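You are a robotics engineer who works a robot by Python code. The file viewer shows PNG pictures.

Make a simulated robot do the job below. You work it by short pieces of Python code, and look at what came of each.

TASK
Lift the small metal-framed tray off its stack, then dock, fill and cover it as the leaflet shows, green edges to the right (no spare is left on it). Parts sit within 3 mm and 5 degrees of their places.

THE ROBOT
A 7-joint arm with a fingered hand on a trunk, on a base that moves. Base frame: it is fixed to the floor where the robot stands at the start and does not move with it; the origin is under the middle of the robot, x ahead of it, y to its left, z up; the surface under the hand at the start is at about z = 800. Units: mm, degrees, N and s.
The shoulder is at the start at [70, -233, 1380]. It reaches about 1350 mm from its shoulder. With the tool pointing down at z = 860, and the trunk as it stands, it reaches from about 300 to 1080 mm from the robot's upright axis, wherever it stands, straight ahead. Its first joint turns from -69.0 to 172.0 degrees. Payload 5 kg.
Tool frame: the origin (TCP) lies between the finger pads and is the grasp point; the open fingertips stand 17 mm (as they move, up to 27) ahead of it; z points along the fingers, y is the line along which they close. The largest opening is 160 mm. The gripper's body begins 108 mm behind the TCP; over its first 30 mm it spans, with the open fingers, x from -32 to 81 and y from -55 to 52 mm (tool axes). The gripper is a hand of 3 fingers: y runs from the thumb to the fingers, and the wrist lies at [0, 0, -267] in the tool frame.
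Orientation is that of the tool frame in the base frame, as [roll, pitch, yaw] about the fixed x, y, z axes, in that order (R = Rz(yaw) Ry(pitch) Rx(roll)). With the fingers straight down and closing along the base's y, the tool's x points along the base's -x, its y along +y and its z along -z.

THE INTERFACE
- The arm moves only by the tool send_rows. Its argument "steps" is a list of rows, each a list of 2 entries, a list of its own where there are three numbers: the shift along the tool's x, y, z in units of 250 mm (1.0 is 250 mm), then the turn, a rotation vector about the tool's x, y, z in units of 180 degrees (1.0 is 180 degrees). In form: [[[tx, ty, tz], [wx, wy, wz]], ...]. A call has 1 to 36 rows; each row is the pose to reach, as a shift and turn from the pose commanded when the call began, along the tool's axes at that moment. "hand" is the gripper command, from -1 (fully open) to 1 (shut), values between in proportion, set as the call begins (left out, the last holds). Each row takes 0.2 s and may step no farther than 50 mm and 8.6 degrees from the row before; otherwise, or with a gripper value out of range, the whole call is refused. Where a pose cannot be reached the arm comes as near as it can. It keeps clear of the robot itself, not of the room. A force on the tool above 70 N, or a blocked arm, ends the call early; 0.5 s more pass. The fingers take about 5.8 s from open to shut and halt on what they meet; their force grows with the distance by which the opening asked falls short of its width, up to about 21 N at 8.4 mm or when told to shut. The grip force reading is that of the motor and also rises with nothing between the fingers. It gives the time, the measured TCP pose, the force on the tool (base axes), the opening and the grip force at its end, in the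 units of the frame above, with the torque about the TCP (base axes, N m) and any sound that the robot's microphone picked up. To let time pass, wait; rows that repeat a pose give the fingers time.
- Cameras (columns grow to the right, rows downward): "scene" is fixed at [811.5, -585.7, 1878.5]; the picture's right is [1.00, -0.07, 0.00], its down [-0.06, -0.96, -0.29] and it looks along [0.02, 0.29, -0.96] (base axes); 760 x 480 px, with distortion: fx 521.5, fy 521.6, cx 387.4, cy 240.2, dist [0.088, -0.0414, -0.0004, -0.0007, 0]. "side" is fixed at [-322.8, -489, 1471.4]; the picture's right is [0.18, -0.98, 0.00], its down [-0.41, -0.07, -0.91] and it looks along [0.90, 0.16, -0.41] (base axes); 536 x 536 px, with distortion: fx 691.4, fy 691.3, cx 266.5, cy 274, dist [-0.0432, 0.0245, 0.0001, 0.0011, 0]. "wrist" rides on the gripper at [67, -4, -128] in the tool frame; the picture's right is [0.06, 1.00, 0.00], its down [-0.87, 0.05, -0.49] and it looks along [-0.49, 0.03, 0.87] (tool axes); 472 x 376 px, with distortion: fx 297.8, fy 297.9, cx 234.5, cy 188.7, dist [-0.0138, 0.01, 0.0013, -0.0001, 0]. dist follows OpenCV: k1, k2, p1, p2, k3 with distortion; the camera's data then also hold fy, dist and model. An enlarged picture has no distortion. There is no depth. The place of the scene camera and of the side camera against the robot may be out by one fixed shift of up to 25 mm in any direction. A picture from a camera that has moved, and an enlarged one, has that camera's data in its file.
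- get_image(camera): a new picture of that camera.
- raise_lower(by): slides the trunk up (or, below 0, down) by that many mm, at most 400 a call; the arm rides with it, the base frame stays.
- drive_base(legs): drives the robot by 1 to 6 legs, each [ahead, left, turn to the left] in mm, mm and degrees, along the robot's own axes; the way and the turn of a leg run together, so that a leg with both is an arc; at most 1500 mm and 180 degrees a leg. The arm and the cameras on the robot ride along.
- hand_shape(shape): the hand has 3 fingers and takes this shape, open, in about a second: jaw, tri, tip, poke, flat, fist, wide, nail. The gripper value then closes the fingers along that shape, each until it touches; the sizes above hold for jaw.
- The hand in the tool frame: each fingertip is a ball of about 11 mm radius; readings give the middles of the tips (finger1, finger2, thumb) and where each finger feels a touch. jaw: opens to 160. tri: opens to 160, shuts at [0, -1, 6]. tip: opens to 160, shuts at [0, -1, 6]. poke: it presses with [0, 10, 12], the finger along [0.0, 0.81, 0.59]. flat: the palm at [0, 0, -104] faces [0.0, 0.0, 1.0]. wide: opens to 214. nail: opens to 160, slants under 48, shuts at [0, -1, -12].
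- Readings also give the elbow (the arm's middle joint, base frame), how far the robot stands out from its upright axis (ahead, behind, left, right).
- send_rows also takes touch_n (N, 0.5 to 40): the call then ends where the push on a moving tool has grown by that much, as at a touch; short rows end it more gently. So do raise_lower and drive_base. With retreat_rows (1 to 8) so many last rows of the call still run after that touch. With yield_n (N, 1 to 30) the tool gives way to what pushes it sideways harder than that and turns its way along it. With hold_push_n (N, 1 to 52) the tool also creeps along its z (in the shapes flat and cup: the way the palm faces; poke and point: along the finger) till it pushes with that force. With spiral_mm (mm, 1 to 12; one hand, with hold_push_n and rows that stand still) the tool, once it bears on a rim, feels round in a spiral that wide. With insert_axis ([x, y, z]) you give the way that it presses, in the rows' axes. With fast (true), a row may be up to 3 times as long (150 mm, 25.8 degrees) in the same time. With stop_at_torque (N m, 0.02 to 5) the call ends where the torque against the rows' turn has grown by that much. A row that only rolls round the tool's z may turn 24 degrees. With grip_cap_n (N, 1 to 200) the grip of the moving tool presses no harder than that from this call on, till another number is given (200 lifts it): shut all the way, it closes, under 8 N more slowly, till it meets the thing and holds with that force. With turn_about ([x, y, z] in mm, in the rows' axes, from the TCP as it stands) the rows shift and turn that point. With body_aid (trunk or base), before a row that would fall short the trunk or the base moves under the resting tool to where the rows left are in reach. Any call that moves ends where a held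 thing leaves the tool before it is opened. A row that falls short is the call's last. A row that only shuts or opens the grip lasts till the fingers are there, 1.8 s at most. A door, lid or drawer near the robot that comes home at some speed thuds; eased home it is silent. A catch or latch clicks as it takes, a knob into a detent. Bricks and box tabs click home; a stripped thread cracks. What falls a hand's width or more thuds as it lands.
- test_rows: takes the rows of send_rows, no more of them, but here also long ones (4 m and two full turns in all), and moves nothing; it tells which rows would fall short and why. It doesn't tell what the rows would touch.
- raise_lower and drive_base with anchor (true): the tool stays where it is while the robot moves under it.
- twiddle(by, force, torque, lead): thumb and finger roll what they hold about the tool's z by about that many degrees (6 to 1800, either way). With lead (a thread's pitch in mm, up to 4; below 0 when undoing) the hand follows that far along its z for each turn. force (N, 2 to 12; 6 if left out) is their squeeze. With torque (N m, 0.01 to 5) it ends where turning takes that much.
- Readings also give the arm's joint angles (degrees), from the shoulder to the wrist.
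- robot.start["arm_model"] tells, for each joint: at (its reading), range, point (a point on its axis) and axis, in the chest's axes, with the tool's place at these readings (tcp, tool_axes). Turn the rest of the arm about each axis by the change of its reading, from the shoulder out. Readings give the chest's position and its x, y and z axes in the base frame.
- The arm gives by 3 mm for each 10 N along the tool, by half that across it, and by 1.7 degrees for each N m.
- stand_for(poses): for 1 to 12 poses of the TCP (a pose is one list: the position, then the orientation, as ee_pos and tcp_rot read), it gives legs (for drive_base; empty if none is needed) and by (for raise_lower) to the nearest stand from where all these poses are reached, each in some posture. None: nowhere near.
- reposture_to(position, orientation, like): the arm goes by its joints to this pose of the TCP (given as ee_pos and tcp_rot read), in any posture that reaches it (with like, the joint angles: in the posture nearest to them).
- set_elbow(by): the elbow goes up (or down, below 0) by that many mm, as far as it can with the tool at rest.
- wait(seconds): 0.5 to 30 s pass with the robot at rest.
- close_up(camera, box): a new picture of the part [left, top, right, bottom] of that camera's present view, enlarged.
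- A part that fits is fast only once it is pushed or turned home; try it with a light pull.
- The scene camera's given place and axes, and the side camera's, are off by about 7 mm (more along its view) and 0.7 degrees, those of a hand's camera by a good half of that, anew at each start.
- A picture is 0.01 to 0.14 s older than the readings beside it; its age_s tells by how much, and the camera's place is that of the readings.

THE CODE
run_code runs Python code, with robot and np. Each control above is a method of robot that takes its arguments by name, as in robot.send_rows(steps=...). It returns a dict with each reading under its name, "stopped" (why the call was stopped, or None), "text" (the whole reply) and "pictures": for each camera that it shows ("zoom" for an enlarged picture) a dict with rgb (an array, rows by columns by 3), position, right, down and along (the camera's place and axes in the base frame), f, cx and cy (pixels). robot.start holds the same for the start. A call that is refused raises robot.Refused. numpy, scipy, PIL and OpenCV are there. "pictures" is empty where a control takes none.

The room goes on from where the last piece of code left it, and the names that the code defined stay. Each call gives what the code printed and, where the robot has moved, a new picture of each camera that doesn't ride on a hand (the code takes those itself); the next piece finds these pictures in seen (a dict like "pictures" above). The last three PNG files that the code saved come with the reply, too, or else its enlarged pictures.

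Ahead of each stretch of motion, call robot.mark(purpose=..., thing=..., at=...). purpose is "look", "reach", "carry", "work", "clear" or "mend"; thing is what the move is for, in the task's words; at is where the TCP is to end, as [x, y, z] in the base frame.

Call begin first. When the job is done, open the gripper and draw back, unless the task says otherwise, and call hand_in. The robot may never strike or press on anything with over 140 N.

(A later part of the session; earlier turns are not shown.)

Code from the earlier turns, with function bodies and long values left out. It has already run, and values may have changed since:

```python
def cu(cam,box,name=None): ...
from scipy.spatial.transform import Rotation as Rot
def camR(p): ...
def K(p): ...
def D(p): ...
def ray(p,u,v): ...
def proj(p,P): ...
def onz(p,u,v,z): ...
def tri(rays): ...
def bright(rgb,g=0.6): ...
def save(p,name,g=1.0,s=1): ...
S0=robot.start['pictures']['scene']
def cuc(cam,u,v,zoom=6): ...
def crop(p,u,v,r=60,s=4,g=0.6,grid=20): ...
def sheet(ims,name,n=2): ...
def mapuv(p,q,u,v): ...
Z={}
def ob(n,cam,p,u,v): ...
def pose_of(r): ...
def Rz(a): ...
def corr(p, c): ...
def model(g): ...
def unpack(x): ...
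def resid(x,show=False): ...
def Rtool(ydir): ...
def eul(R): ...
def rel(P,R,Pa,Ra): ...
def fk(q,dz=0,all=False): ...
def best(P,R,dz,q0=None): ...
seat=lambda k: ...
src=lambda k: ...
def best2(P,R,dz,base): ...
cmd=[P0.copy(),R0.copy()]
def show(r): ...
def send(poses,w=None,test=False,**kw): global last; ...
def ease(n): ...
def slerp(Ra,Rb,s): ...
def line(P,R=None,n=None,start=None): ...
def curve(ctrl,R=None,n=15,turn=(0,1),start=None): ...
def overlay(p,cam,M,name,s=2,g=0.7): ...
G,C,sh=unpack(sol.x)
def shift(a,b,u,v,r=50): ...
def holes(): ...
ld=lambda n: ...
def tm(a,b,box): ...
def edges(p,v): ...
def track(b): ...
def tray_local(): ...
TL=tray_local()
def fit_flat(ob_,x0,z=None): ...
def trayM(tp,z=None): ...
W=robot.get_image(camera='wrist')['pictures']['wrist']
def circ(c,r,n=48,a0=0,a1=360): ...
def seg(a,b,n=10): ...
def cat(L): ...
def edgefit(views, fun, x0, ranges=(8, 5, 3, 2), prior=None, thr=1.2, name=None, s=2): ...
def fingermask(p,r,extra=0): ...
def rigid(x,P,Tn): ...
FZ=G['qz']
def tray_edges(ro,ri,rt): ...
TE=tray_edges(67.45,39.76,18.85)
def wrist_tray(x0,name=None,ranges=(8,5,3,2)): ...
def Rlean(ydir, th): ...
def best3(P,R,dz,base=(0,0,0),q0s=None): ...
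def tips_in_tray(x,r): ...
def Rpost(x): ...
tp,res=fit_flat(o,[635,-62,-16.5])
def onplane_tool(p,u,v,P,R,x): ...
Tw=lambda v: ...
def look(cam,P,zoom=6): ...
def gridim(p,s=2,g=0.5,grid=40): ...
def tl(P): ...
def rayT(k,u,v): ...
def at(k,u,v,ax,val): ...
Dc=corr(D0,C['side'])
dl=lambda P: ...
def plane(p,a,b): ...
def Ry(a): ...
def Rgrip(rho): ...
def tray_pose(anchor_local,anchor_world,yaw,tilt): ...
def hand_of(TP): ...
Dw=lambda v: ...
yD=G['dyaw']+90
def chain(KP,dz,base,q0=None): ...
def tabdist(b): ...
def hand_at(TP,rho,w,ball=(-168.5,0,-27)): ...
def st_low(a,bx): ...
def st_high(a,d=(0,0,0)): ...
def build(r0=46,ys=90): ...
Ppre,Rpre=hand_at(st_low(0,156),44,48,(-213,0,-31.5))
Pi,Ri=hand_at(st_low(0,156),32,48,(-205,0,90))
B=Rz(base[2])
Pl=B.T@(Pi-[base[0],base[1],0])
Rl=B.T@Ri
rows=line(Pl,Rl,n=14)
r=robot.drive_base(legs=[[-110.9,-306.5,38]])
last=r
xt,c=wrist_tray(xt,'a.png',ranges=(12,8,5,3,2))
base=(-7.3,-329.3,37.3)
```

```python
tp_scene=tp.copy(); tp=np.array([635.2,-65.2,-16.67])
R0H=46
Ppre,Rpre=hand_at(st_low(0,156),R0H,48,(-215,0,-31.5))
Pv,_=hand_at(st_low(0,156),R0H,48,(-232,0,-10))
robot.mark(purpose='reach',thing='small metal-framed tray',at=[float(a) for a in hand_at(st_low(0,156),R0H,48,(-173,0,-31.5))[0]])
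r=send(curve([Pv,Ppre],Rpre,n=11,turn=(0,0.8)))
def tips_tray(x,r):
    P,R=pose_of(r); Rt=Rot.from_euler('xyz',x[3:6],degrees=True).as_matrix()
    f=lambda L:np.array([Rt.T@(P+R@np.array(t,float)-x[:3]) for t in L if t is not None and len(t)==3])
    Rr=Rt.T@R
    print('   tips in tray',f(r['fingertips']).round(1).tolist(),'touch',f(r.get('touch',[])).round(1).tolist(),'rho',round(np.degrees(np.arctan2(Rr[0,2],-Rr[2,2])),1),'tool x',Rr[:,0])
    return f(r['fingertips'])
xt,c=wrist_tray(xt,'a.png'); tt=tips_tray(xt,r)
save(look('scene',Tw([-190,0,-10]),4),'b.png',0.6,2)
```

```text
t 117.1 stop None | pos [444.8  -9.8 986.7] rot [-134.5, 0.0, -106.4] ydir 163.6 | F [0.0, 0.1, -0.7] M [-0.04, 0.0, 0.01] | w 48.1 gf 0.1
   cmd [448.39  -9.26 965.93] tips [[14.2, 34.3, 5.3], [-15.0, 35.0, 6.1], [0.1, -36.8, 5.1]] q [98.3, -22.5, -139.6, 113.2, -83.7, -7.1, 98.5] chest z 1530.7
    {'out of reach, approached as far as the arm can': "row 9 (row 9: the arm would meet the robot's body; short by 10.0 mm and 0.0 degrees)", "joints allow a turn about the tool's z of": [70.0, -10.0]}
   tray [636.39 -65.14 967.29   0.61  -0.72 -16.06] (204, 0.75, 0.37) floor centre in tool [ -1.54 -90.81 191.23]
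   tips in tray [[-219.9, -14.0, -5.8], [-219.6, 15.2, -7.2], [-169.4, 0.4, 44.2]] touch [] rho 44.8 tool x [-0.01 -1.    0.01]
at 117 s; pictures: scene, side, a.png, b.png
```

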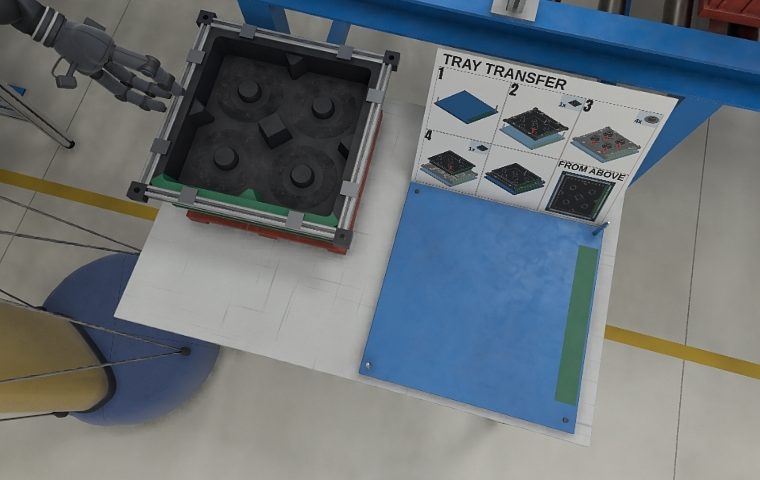

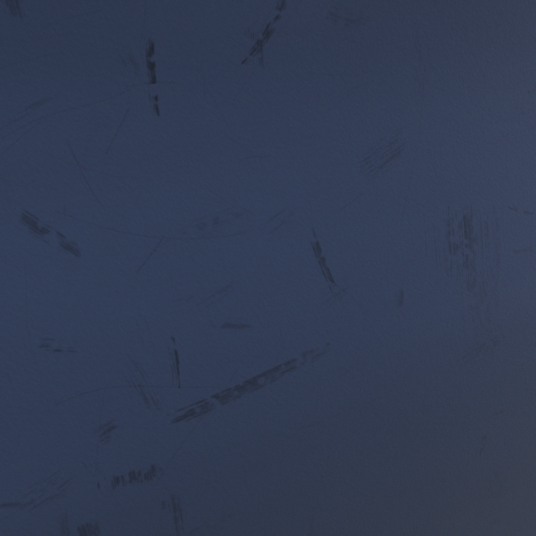

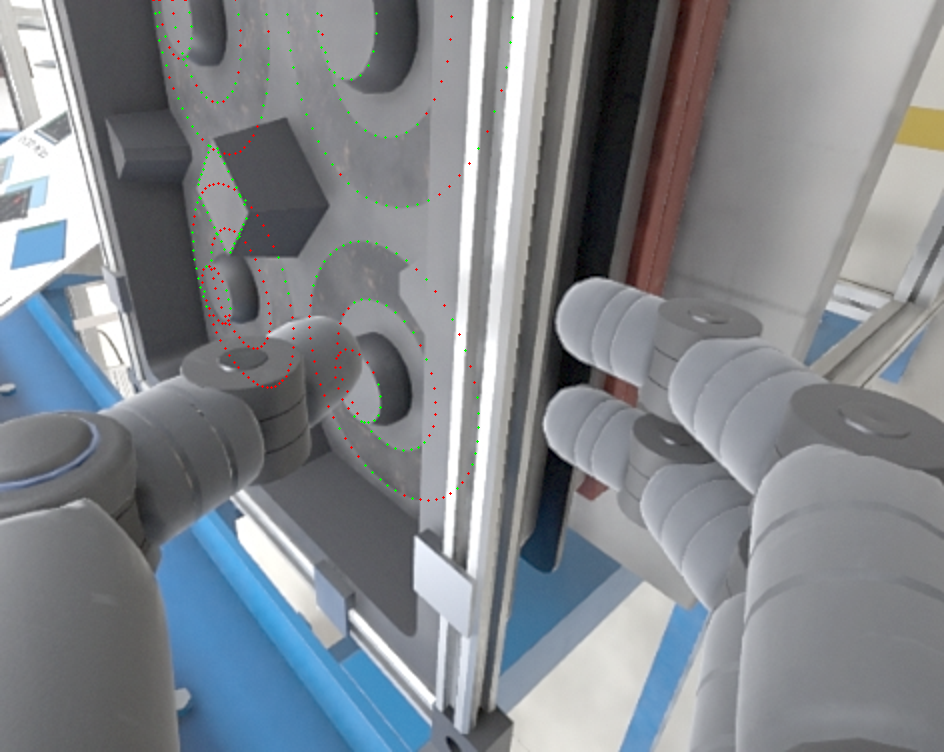

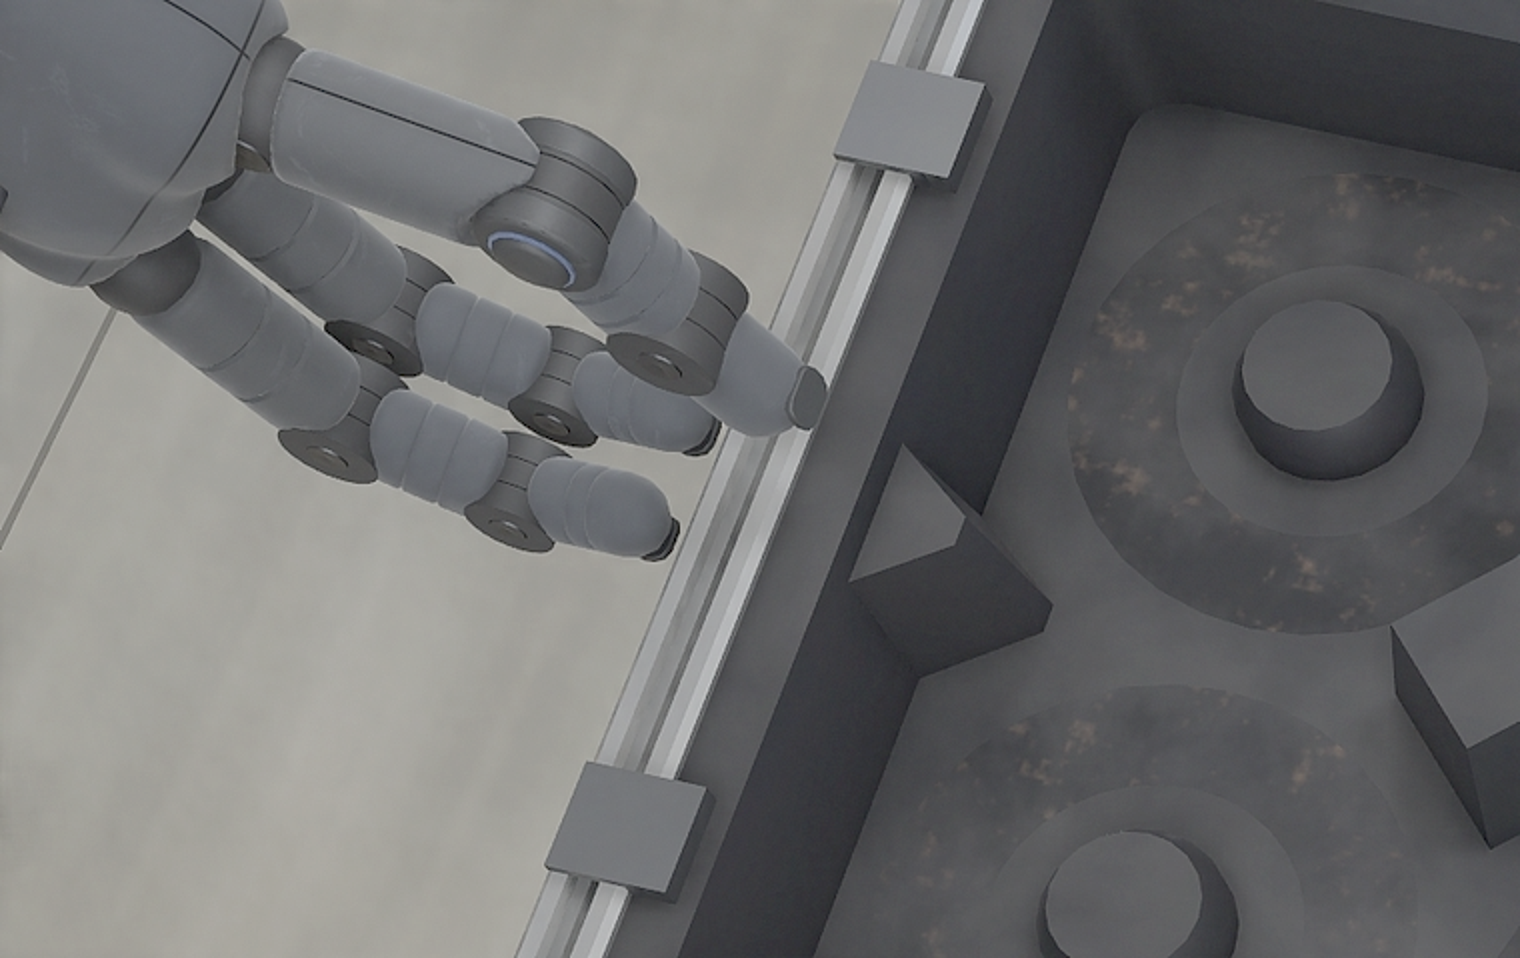

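```python
from scipy.spatial import ConvexHull
_send=send
def send(poses,w=None,test=False,**kw):
    r=_send(poses,w,test,**kw)
    if r is not None and any('out of reach' in k for k in r): cmd[0],cmd[1]=pose_of(r); r['stopped']=r['stopped'] or 'short'
    return r
cmd[0],cmd[1]=pose_of(last)
def box(x0,x1,y0,y1,z0,z1): return np.array([[x,y,z] for x in (x0,x1) for y in (y0,y1) for z in (z0,z1)],float)
def tray_model(framed=True):
    S=[];E=[]
    for k in range(4):
        Rk=Rz(90*k); s=[];e=[]
        s.append(np.array([[160.5,y*160.5,-4.3] for y in (1,-1)]+[[162.5,y*162.5,-4.3] for y in (1,-1)]+[[153.1,y*153.1,FZ] for y in (1,-1)]+[[155.5,y*155.5,-53] for y in (1,-1)]))
        s.append(box(160.5,177,-172,172,-6.5,-4.3))
        rib=np.array([[159.3,19.7,-12.3],[137.6,4,-12.3],[137.6,-4,-12.3],[159.3,-19.7,-12.3],[153.1,23.8,FZ],[127.5,4,FZ],[127.5,-4,FZ],[153.1,-23.8,FZ]]); s.append(rib)
        e+=[seg(rib[a],rib[b],4) for a,b in [(0,1),(2,3),(0,3),(4,5),(6,7),(1,5),(2,6)]]
        e+=[seg([160.5,-180,-4.3],[160.5,180,-4.3],30),seg([153.1,20,FZ],[153.1,150,FZ],10),seg([153.1,-20,FZ],[153.1,-150,FZ],10)]
        cc=G['c']; s.append(np.vstack([circ([cc,cc,G['cz']],18.7,16)[0],circ([cc,cc,FZ+8.5],23.8,16)[0],circ([cc,cc,FZ],23.8,16)[0]]))
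        if framed:
            s+=[box(176.5,196.5,-176.5,176.5,-18,-2),box(178.3,194.7,-176.5,176.5,-20,0),box(176.6,206.5,176.6,206.5,-20,0),box(164,194,90,118,-4,2),box(164,194,-118,-90,-4,2)]
            b=box(176.6,206.5,176.6,206.5,-20,0)
            e+=[seg(b[i],b[j],5) for i,j in [(3,7),(5,7),(2,6),(4,6),(6,7),(2,3),(4,5),(1,3),(1,5)]]+[circ([191.57,191.57,0],5.65,12)]
        S+=[v@Rk.T for v in s]; E+=[(p@Rk.T,t@Rk.T) for p,t in e]
    S.append(np.array([TL[a+b] for a in 'pq' for b in 'NSEW'])); S.append(box(-154,154,-154,154,-53,FZ-0.2))
    E+=[seg(TL['p'+a],TL['q'+a],5) for a in 'NSEW']+[seg(TL['q'+a],TL['q'+b],6) for a,b in ['NE','ES','SW','WN']]+[TE]
    return [ConvexHull(v).equations for v in S],cat(E)
MF=tray_model(True); MP=tray_model(False)
def visible(P,o,hulls,eps=0.6):
    d=o-P; vis=np.ones(len(P),bool)
    for H in hulls:
        a=P@H[:,:3].T+H[:,3]+eps; b=d@H[:,:3].T
        with np.errstate(divide='ignore',invalid='ignore'): t=-a/b
        t0=np.where(b<0,t,-np.inf).max(1).clip(0,None); t1=np.where(b>0,t,np.inf).min(1).clip(None,1)
        vis&=~(t0<t1)
    return vis
def Rx6(x): return Rot.from_euler('xyz',x[3:6],degrees=True).as_matrix()
def fit_body(views,M,TP0,ranges=(8,5,3,2),name=None,extra=(),sig=None,s=2):
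    # TP0=(origin, R); returns the refined pose
    sel=[visible(M[1][0],TP0[1].T@(corr(p,C[c])['position']-TP0[0]),list(M[0])+list(extra)) for p,c,m in views]
    def fun(x,i):
        R=Rot.from_rotvec(np.radians(x[3:])).as_matrix()@TP0[1]; return M[1][0][sel[i]]@R.T+TP0[0]+x[:3],M[1][1][sel[i]]@R.T
    x,info=edgefit(views,fun,np.zeros(6),ranges=ranges,name=name,prior=(lambda x:x/np.array(sig)) if sig is not None else None,s=s)
    return (TP0[0]+x[:3],Rot.from_rotvec(np.radians(x[3:])).as_matrix()@TP0[1]),x,info
def wfit(TP0,M=None,name=None,ranges=(8,5,3,2),quiet=False,**kw):
    global W
    W=robot.get_image(camera='wrist')['pictures']['wrist']
    TP,x,info=fit_body([(W,'wrist',fingermask(W,last))],MF if M is None else M,TP0,ranges,name,**kw)
    print('   body',TP[0],'change',x,info)
    if not quiet: tips_tray(np.r_[TP[0],eul(TP[1])],last)
    return TP
TP=wfit(st_low(0,156),name='a.png')
a=line(*hand_at(st_low(0,156),45,48,(-211.5,0,-31.5)),n=5); b=line(*hand_at(st_low(0,156),46,48,(-174,0,-31.5)),n=6,start=a[-1])
send(a+b,test=True)
```

```text
body [635.73 -65.56 967.34] change [ 0.53 -0.36 -0.74  0.04  0.22 -0.01] (350, 0.94, 0.22)
   tips in tray [[-219.1, -15.7, -9.7], [-219.1, 13.5, -10.7], [-169.6, -1.4, 41.4]] touch [] rho 45.7 tool x [ 0. -1. -0.]
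11 every row is in reach
fingertips at the last pose, as now bent (base frame): [[464.0, -30.0, 936.0], [472.0, -1.0, 935.0], [514.0, -29.0, 987.0]]
at 117 s; pictures: scene, side, a.png
```

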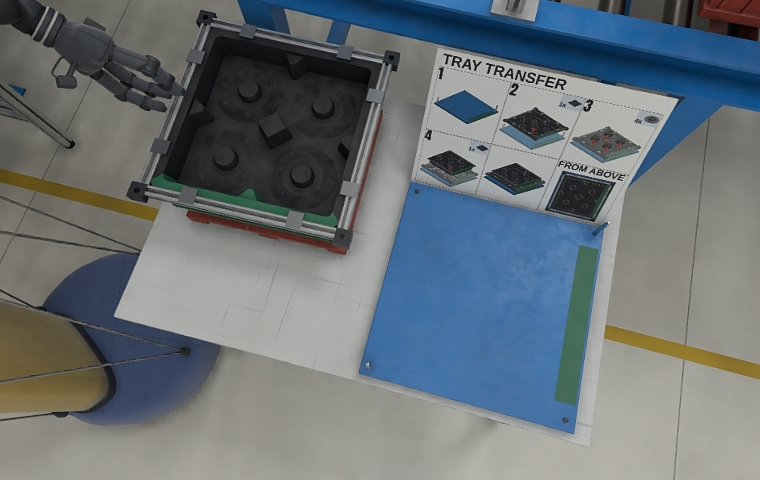

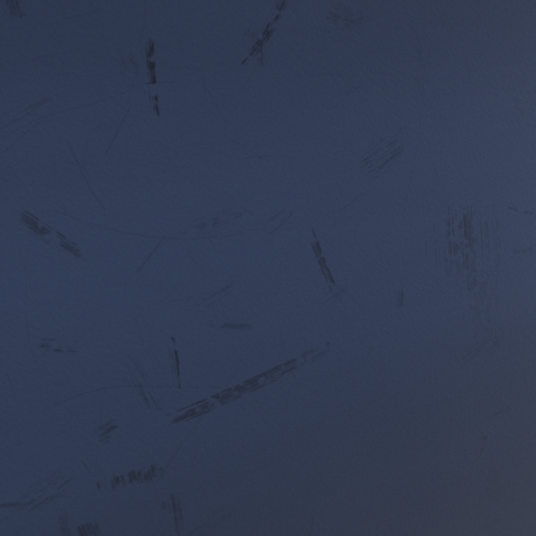

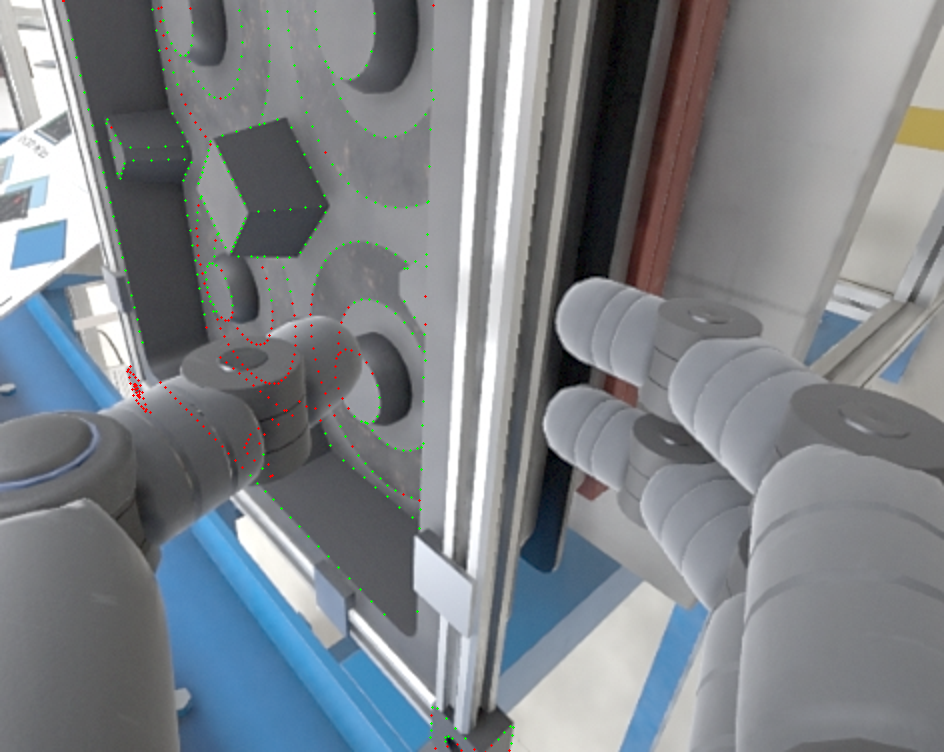

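```python
r=send(a); TP=wfit(TP,quiet=True); tt=tips_tray(np.r_[TP[0],eul(TP[1])],r)
ball=tt[:2].mean(0); print(ball)
if not r['stopped'] and abs(ball[2]+31.5)<6:
    d=TP[1]@(np.array([-174,0,-31.3])-ball); p0=cmd[0].copy(); Rt=hand_at(st_low(0,156),46,48)[1]
    rows=[(p0+d*[s,s,min(1,4*s+.4)],slerp(cmd[1],Rt,s)) for s in ease(8)]
    r=send(rows); TP=wfit(TP,name='a.png',ranges=(12,8,5,3,2))
save(look('scene',Tw([-190,0,-10]),4),'b.png',0.6,2)
```

```text
t 118.4 stop None | pos [451.5  -9.1 964.5] rot [-135.1, 0.2, -106.9] ydir 162.9 | F [-0.4, -0.2, -0.7] M [0.01, 0.0, 0.01] | w 48.1 gf 0.1
   cmd [452.23 -10.41 965.58] tips [[14.2, 34.3, 5.3], [-15.0, 35.0, 6.1], [0.1, -36.8, 5.1]] q [96.4, -21.8, -141.2, 111.5, -82.7, -8.6, 98.0] chest z 1530.7
    {"joints allow a turn about the tool's z of": [70.0, -10.0]}
   body [635.57 -64.89 967.53] change [-0.16  0.67  0.19 -0.05 -0.    0.06] (280, 0.94, 0.2)
   tips in tray [[-212.9, -13.1, -31.8], [-212.6, 16.1, -32.8], [-162.7, 0.5, 18.7]] touch [] rho 45.1 tool x [-0. -1. -0.]
[-212.74    1.47  -32.29]
t 120.5 stop None | pos [489.3 -23.7 966. ] rot [-133.6, 0.0, -106.9] ydir 163.1 | F [-1.7, 0.4, -1.4] M [-0.02, -0.05, 0.03] | w 48.9 gf 0.1
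   cmd [488.94 -22.9  966.43] tips [[15.4, 35.1, 5.8], [-15.0, 35.0, 6.1], [0.1, -36.8, 5.1]] q [96.7, -19.6, -143.4, 111.9, -82.3, -10.5, 96.6] chest z 1530.7
    {'touch': [[15.4, 43.2, -19.4], [-14.8, 43.6, -20.9], None], "joints allow a turn about the tool's z of": [70.0, -50.0]}
   body [635.36 -63.13 967.34] change [-0.21  1.76 -0.19 -0.06  0.   -0.08] (349, 0.96, 0.22)
   tips in tray [[-171.2, -19.5, -31.4], [-170.8, 10.9, -31.4], [-122.2, -4.5, 21.4]] touch [[-195.1, -19.4, -20.0], [-196.3, 10.8, -19.1]] rho 46.6 tool x [-0. -1. -0.]
at 120 s; pictures: scene, side, a.png, b.png
```

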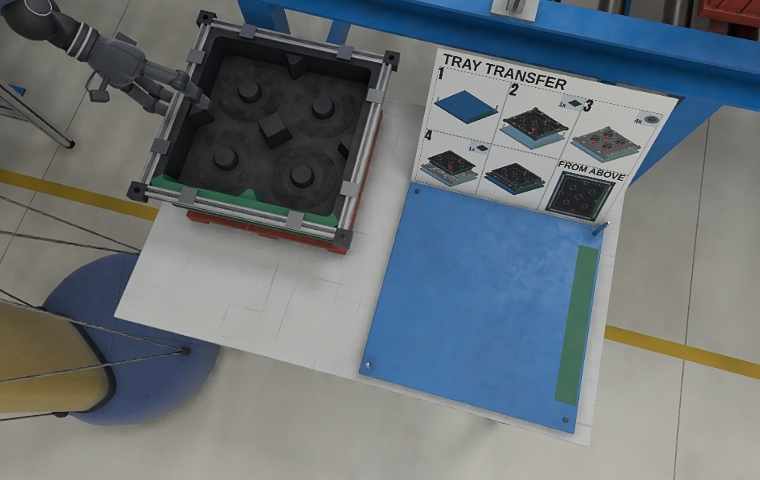

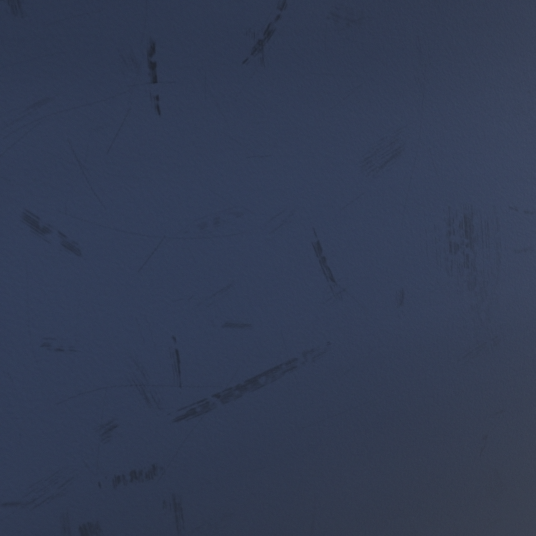

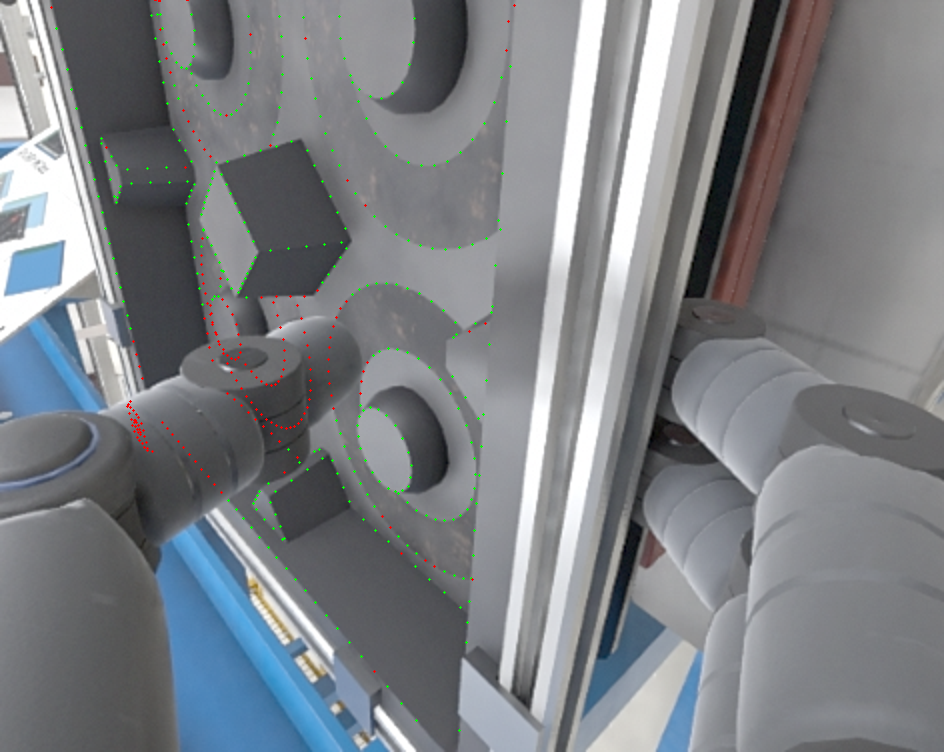

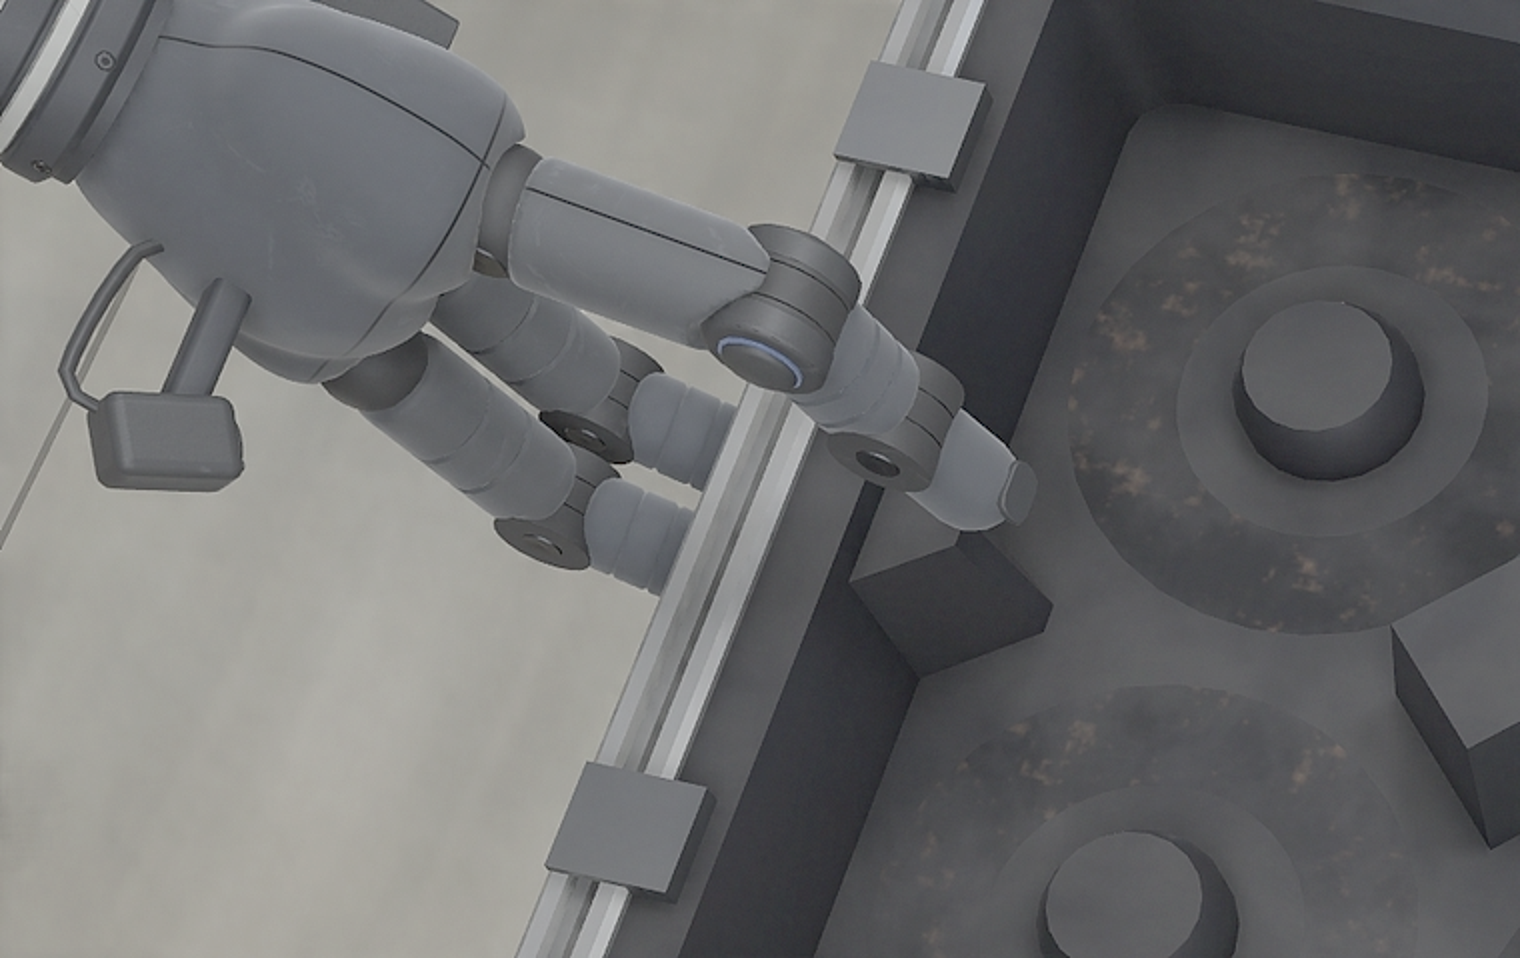

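```python
Pm,Rm=pose_of(last); T0=st_low(0,156)
Ptrue=T0[0]+T0[1]@(TP[1].T@(Pm-TP[0])); off=cmd[0]-Ptrue; print('off',off)
off*=0.8
robot.mark(purpose='carry',thing='small metal-framed tray',at=[float(a) for a in build()[-1][1][0]])
def hook(a,w,bx,rho0=46):
    P,R=hand_at(st_low(a,bx),rho0+a,w,(-173,0,-31.4+min(a,12)/12*2.6)); return P+off,R
rows=line(*hook(0,48,156),n=3)
r=send(rows)
rows=[]
for i,s in enumerate(ease(9)):
    a_=14*s; rows.append(hook(a_,max(24,48-5.5*(i+1)),156-5*s))
r=send(rows,w=24); TP=wfit(st_low(14,151),name='a.png',ranges=(12,8,5,3,2)); print(eul(TP[1]),'B',tl(TP[0]+TP[1]@[156,0,-53]))
```

```text
off [-0.18  2.95  0.21]
t 121.6 stop None | pos [487.5 -20.  963.5] rot [-134.0, 0.2, -106.8] ydir 162.99 | F [0.8, -1.1, 0.2] M [-0.01, 0.03, 0.03] | w 47.3 gf 0.0
   cmd [488.48 -18.95 966.2 ] tips [[15.0, 33.4, 5.2], [-15.0, 34.2, 7.0], [0.1, -36.8, 5.1]] q [96.7, -19.6, -143.2, 111.4, -82.2, -10.5, 96.1] chest z 1530.7
    {"joints allow a turn about the tool's z of": [70.0, -50.0]}
t 124.1 stop stopped in row 9: the held thing left the tool; the commanded pose is now the measured one | pos [ 490.7  -19.3 1034.1] rot [-133.9, 0.1, -106.8] ydir 163.1 | F [-0.6, 0.4, -4.3] M [-0.01, -0.06, 0.0] | w 24.8 gf 0.1
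   cmd [ 490.7  -19.3 1034.1] tips [[15.4, 23.4, 7.1], [-15.3, 23.8, 6.7], [-0.4, -24.7, 5.6]] q [103.8, -18.3, -139.1, 117.1, -82.6, -6.8, 96.3] chest z 1531.3
    {'touch': [[15.4, 21.6, -2.4], [-15.9, 20.9, -2.0], None], "joints allow a turn about the tool's z of": [70.0, -80.0], 'stopped in row 9': 'the held thing left the tool; the commanded pose is now the measured one'}
   body [ 642.88  -67.02 1000.63] change [-4.25  1.75 -3.63  2.02 -2.06  2.27] (209, 0.61, 0.58)
   tips in tray [[-169.5, -5.9, -25.5], [-168.5, 24.8, -26.6], [-145.0, 10.0, 15.9]] touch [[-176.7, -5.3, -19.1], [-174.4, 25.9, -19.7]] rho 58.7 tool x [-0.05 -1.    0.03]
[np.float64(2.5564055615660815), np.float64(12.544582376450844), np.float64(-13.810305420551337)] B [148.36   9.85 -53.03]
at 124 s; pictures: scene, side, a.png
```

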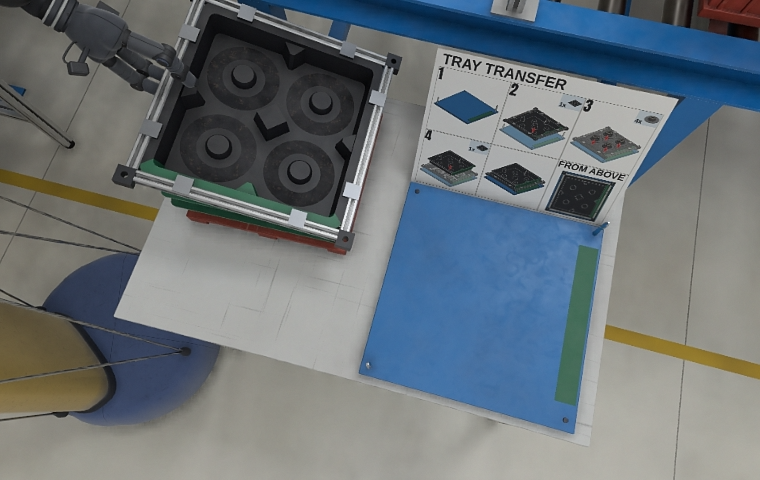

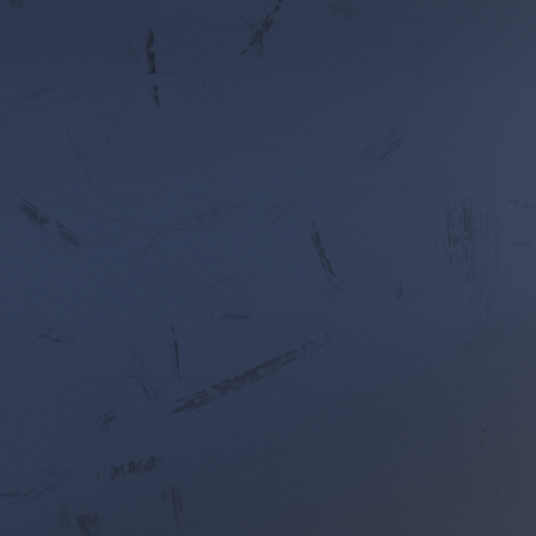

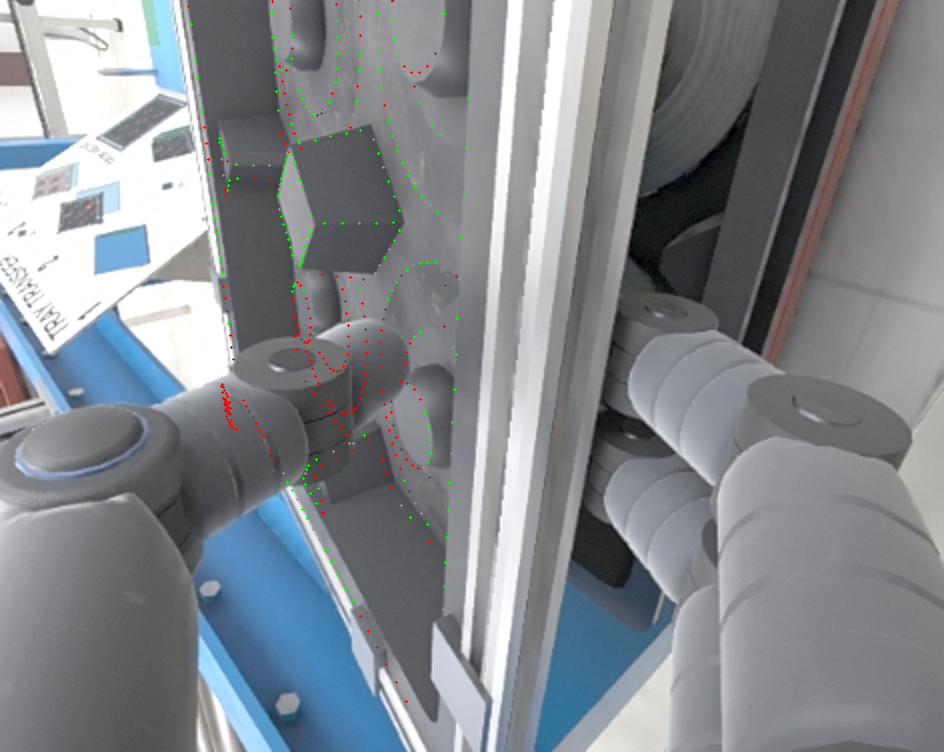

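```python
def sfit(TP0,box_,M=None,name=None,ranges=(10,6,4,2),mask=None,**kw):
    z=cu('scene',box_)
    TP,x,info=fit_body([(z,'scene',None if mask is None else mask(z))],MF if M is None else M,TP0,ranges,name,**kw)
    print('   scene body',TP[0],'change',x,info,'euler',np.array(eul(TP[1]))); return TP
TPs=sfit(st_low(13,151),[100,0,440,270],name='b.png'); print('B',tl(TPs[0]+TPs[1]@[156,0,-53]))
TP=wfit(TPs,name='a.png',ranges=(6,4,3,2),sig=[2,2,2,.2,.2,.2]); print(np.array(eul(TP[1])),'B',tl(TP[0]+TP[1]@[156,0,-53]))
```

```text
scene body [ 644.65  -67.78 1000.89] change [-1.01  0.55 -0.93 -0.16 -0.41 -0.13] (907, 0.97, 0.02) euler [ -0.03  12.56 -16.8 ]
B [150.53  -0.12 -52.86]
   body [643.9  -67.35 999.17] change [-0.76  0.43 -1.72  0.06  0.21  0.02] (274, 0.88, 0.19)
   tips in tray [[-170.3, -13.6, -25.2], [-170.9, 17.1, -25.2], [-146.7, 2.1, 16.8]] touch [[-177.5, -13.6, -18.7], [-176.8, 17.7, -18.3]] rho 58.9 tool x [ 0. -1. -0.]
[ -0.03  12.78 -16.79] B [149.36   0.12 -55.11]
at 124 s; pictures: b.png, a.png
```

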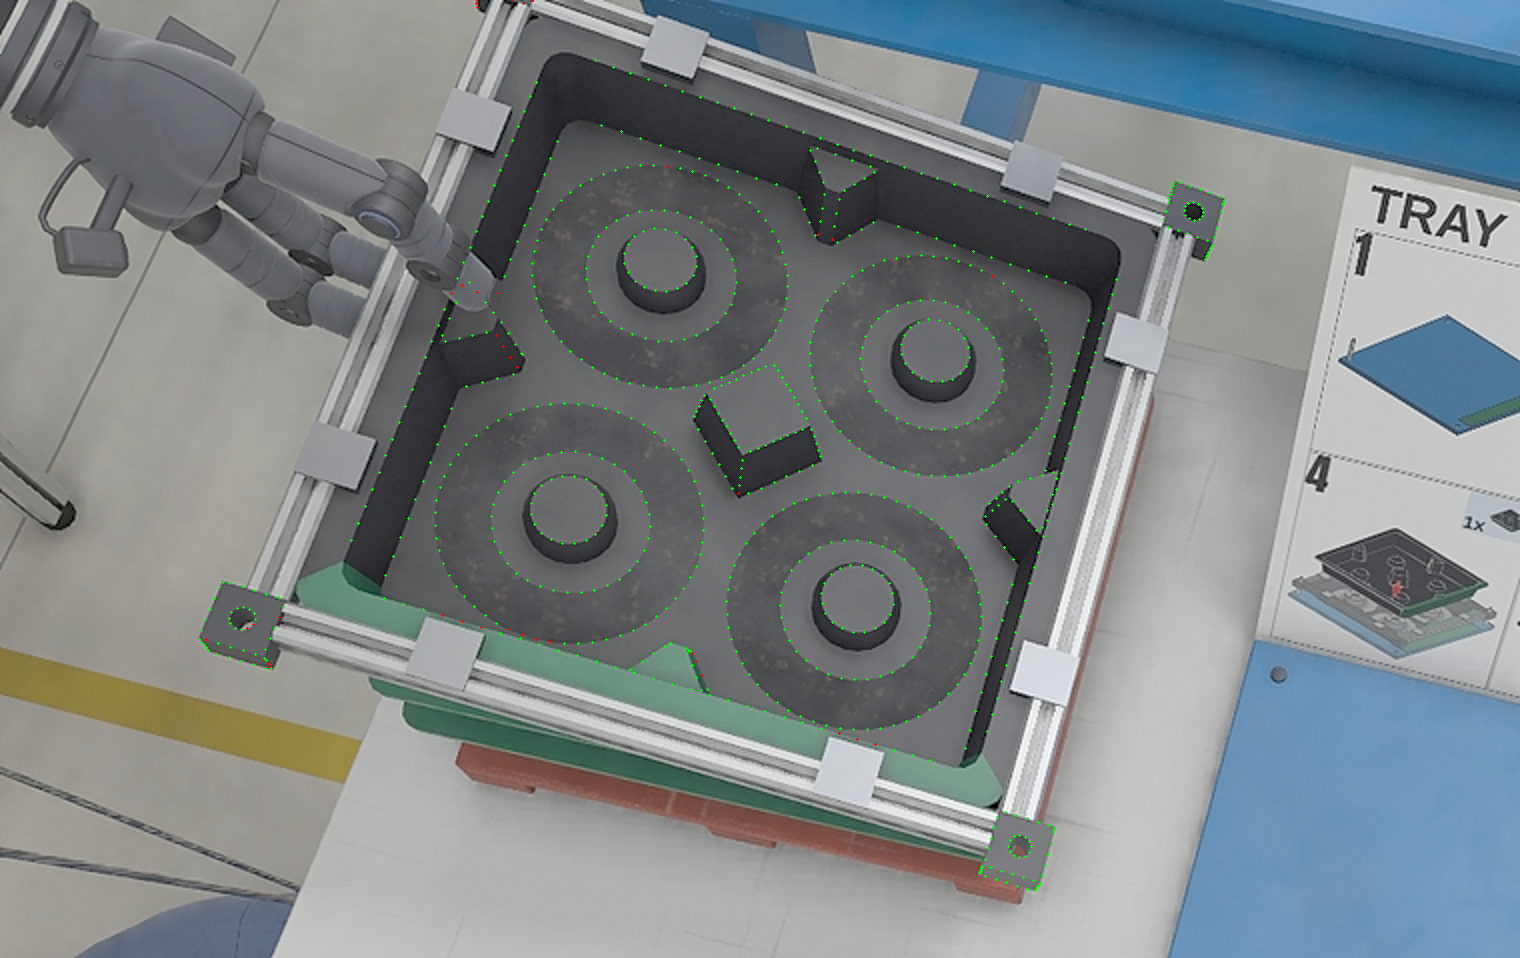

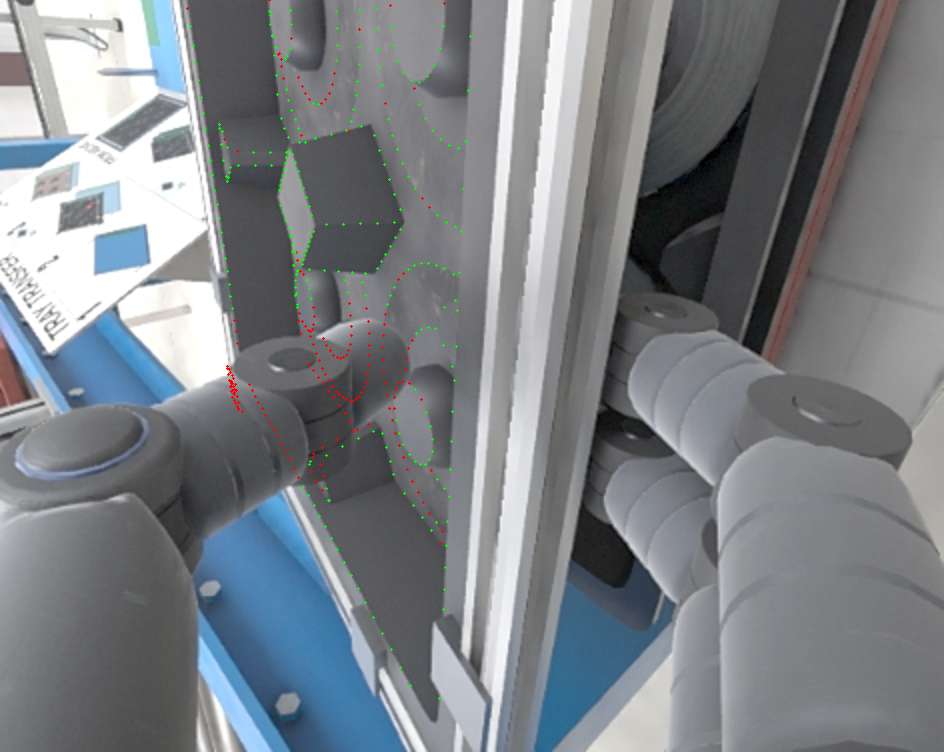

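```python
print(G, tp, yD)
S=robot.get_image(camera='scene')['pictures']['scene']
save(S,'s.png',1.0,1.6)
W=robot.get_image(camera='wrist')['pictures']['wrist']
save(W,'w.png',1.0,2)
z=cu('scene',[100,0,440,270]); save(z,'z.png')
```

```text
{'tx': np.float64(644.0761842299279), 'ty': np.float64(-79.66800057999033), 'tz': np.float64(968.0863512247219), 'tyaw': np.float64(-16.545684950287146), 'hx': np.float64(191.57216808459805), 'hy': np.float64(191.57359577449955), 'c': np.float64(76.68515929894224), 'cz': np.float64(-34.16565203124616), 'p': np.float64(27.91763522237035), 'pz': np.float64(-12.331593877806657), 'q': np.float64(35.7060700656985), 'qz': np.float64(-49.85515687243204), 'dx': np.float64(1039.4339019892927), 'dy': np.float64(-400.4959900984918), 'dz': np.float64(812.7329228935675), 'dyaw': np.float64(-18.210801589415944), 'pinh': np.float64(71.85203037265858), 'bolth': np.float64(2.719407261275946), 'bx': np.float64(189.72195998383307), 'by': np.float64(189.5470580121399)} [635.2  -65.2  -16.67] 71.78919841058405
at 124 s; pictures: s.png, w.png, z.png
```

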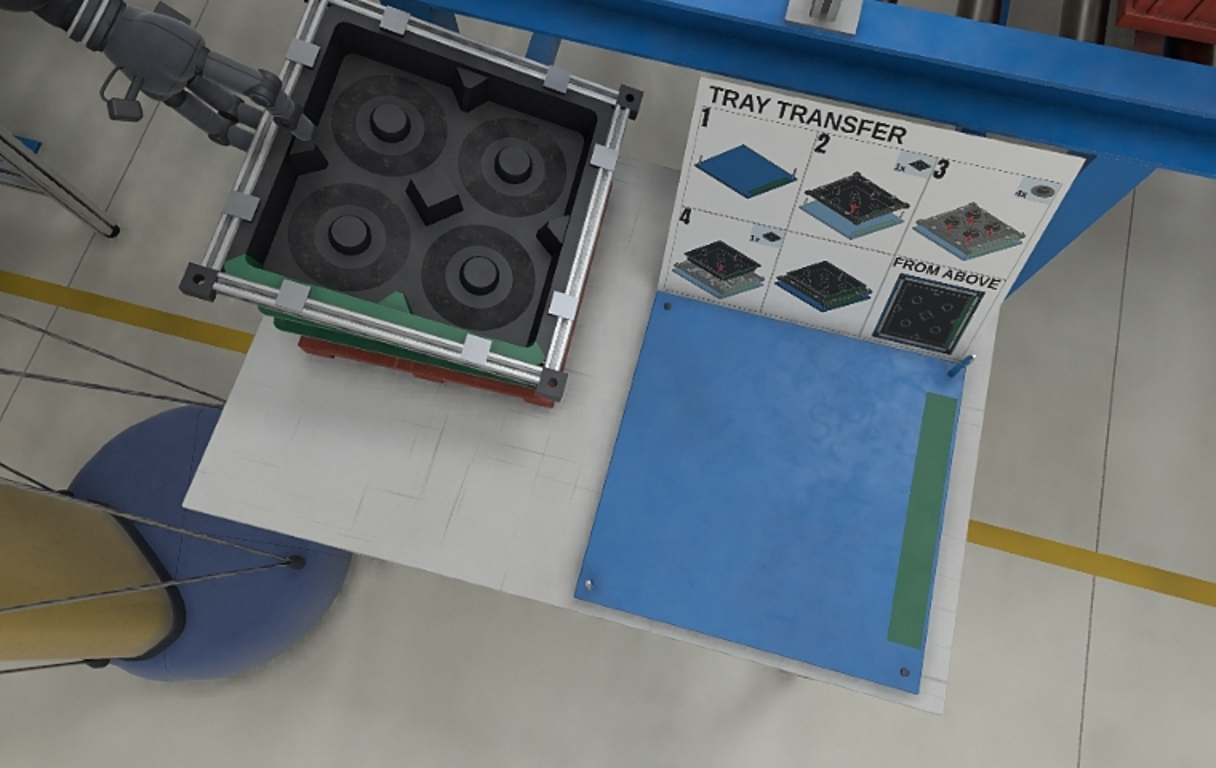

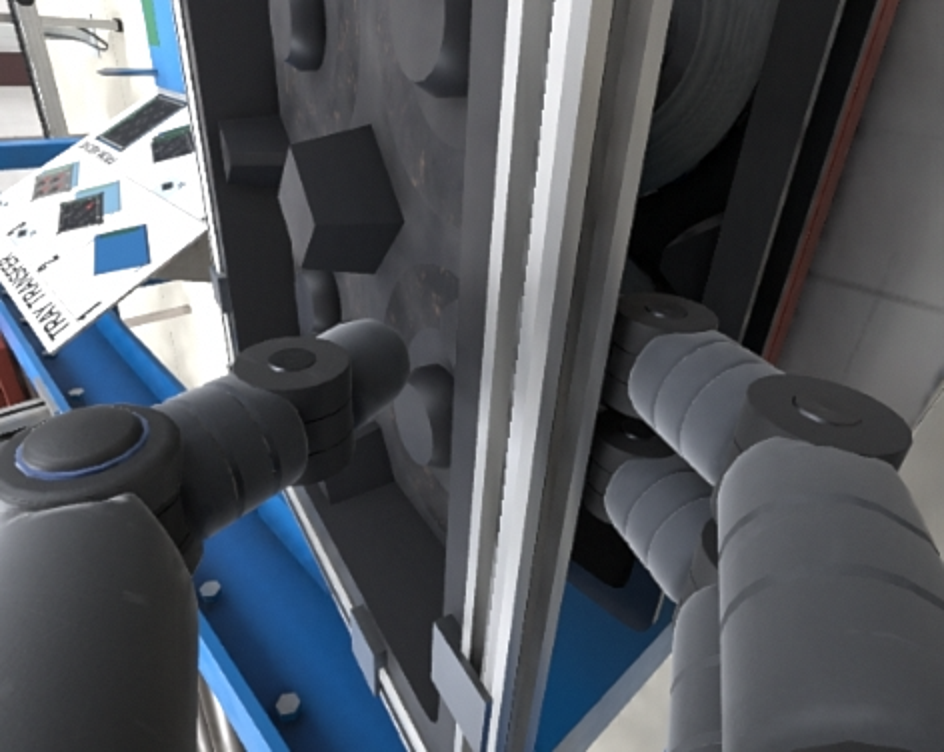

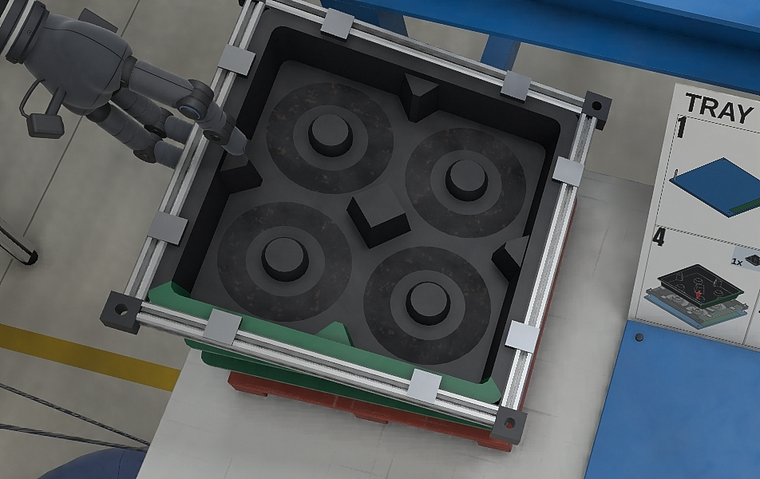

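```python
TPs=sfit(TPs,[100,0,440,270],name='f.png')
P0,R0=pose_of(last)
tips=np.array(last['fingertips'],float); ballT=(tips[0]+tips[1])/2
ballw=P0+R0@ballT
ballL=TPs[1].T@(ballw-TPs[0]); print('ball in tray',ballL)
Bw=TPs[0]+TPs[1]@[156,0,-53]; print('B',tl(Bw))
a0=eul(TPs[1])[1]; yaw0=eul(TPs[1])[2]
def hk(a,dx=0):
    T=tray_pose([156,0,-53],Bw+Rz(yaw0)@[dx,0,0],yaw0,a); return T[0]+T[1]@ballL-R0@ballT,R0
print(hk(a0)[0]-P0)
n=14
rows=[hk(a0+(35-a0)*s,-1.5*s) for s in ease(n)]
print(rows[-1][0])
r=send(rows,test=True)
```

```text
   scene body [ 644.66  -67.78 1000.88] change [ 0.01  0.   -0.01  0.    0.01 -0.  ] (905, 0.98, 0.02) euler [ -0.03  12.57 -16.8 ]
ball in tray [-171.14    1.9   -26.45]
B [150.52  -0.11 -52.89]
[-0.   -0.01  0.  ]
[ 547.43  -36.45 1146.37]
14 every row is in reach
fingertips at the last pose, as now bent (base frame): [[531.0, -47.0, 1125.0], [539.0, -19.0, 1125.0], [565.0, -42.0, 1161.0]]
at 124 s; pictures: scene, side, f.png
```

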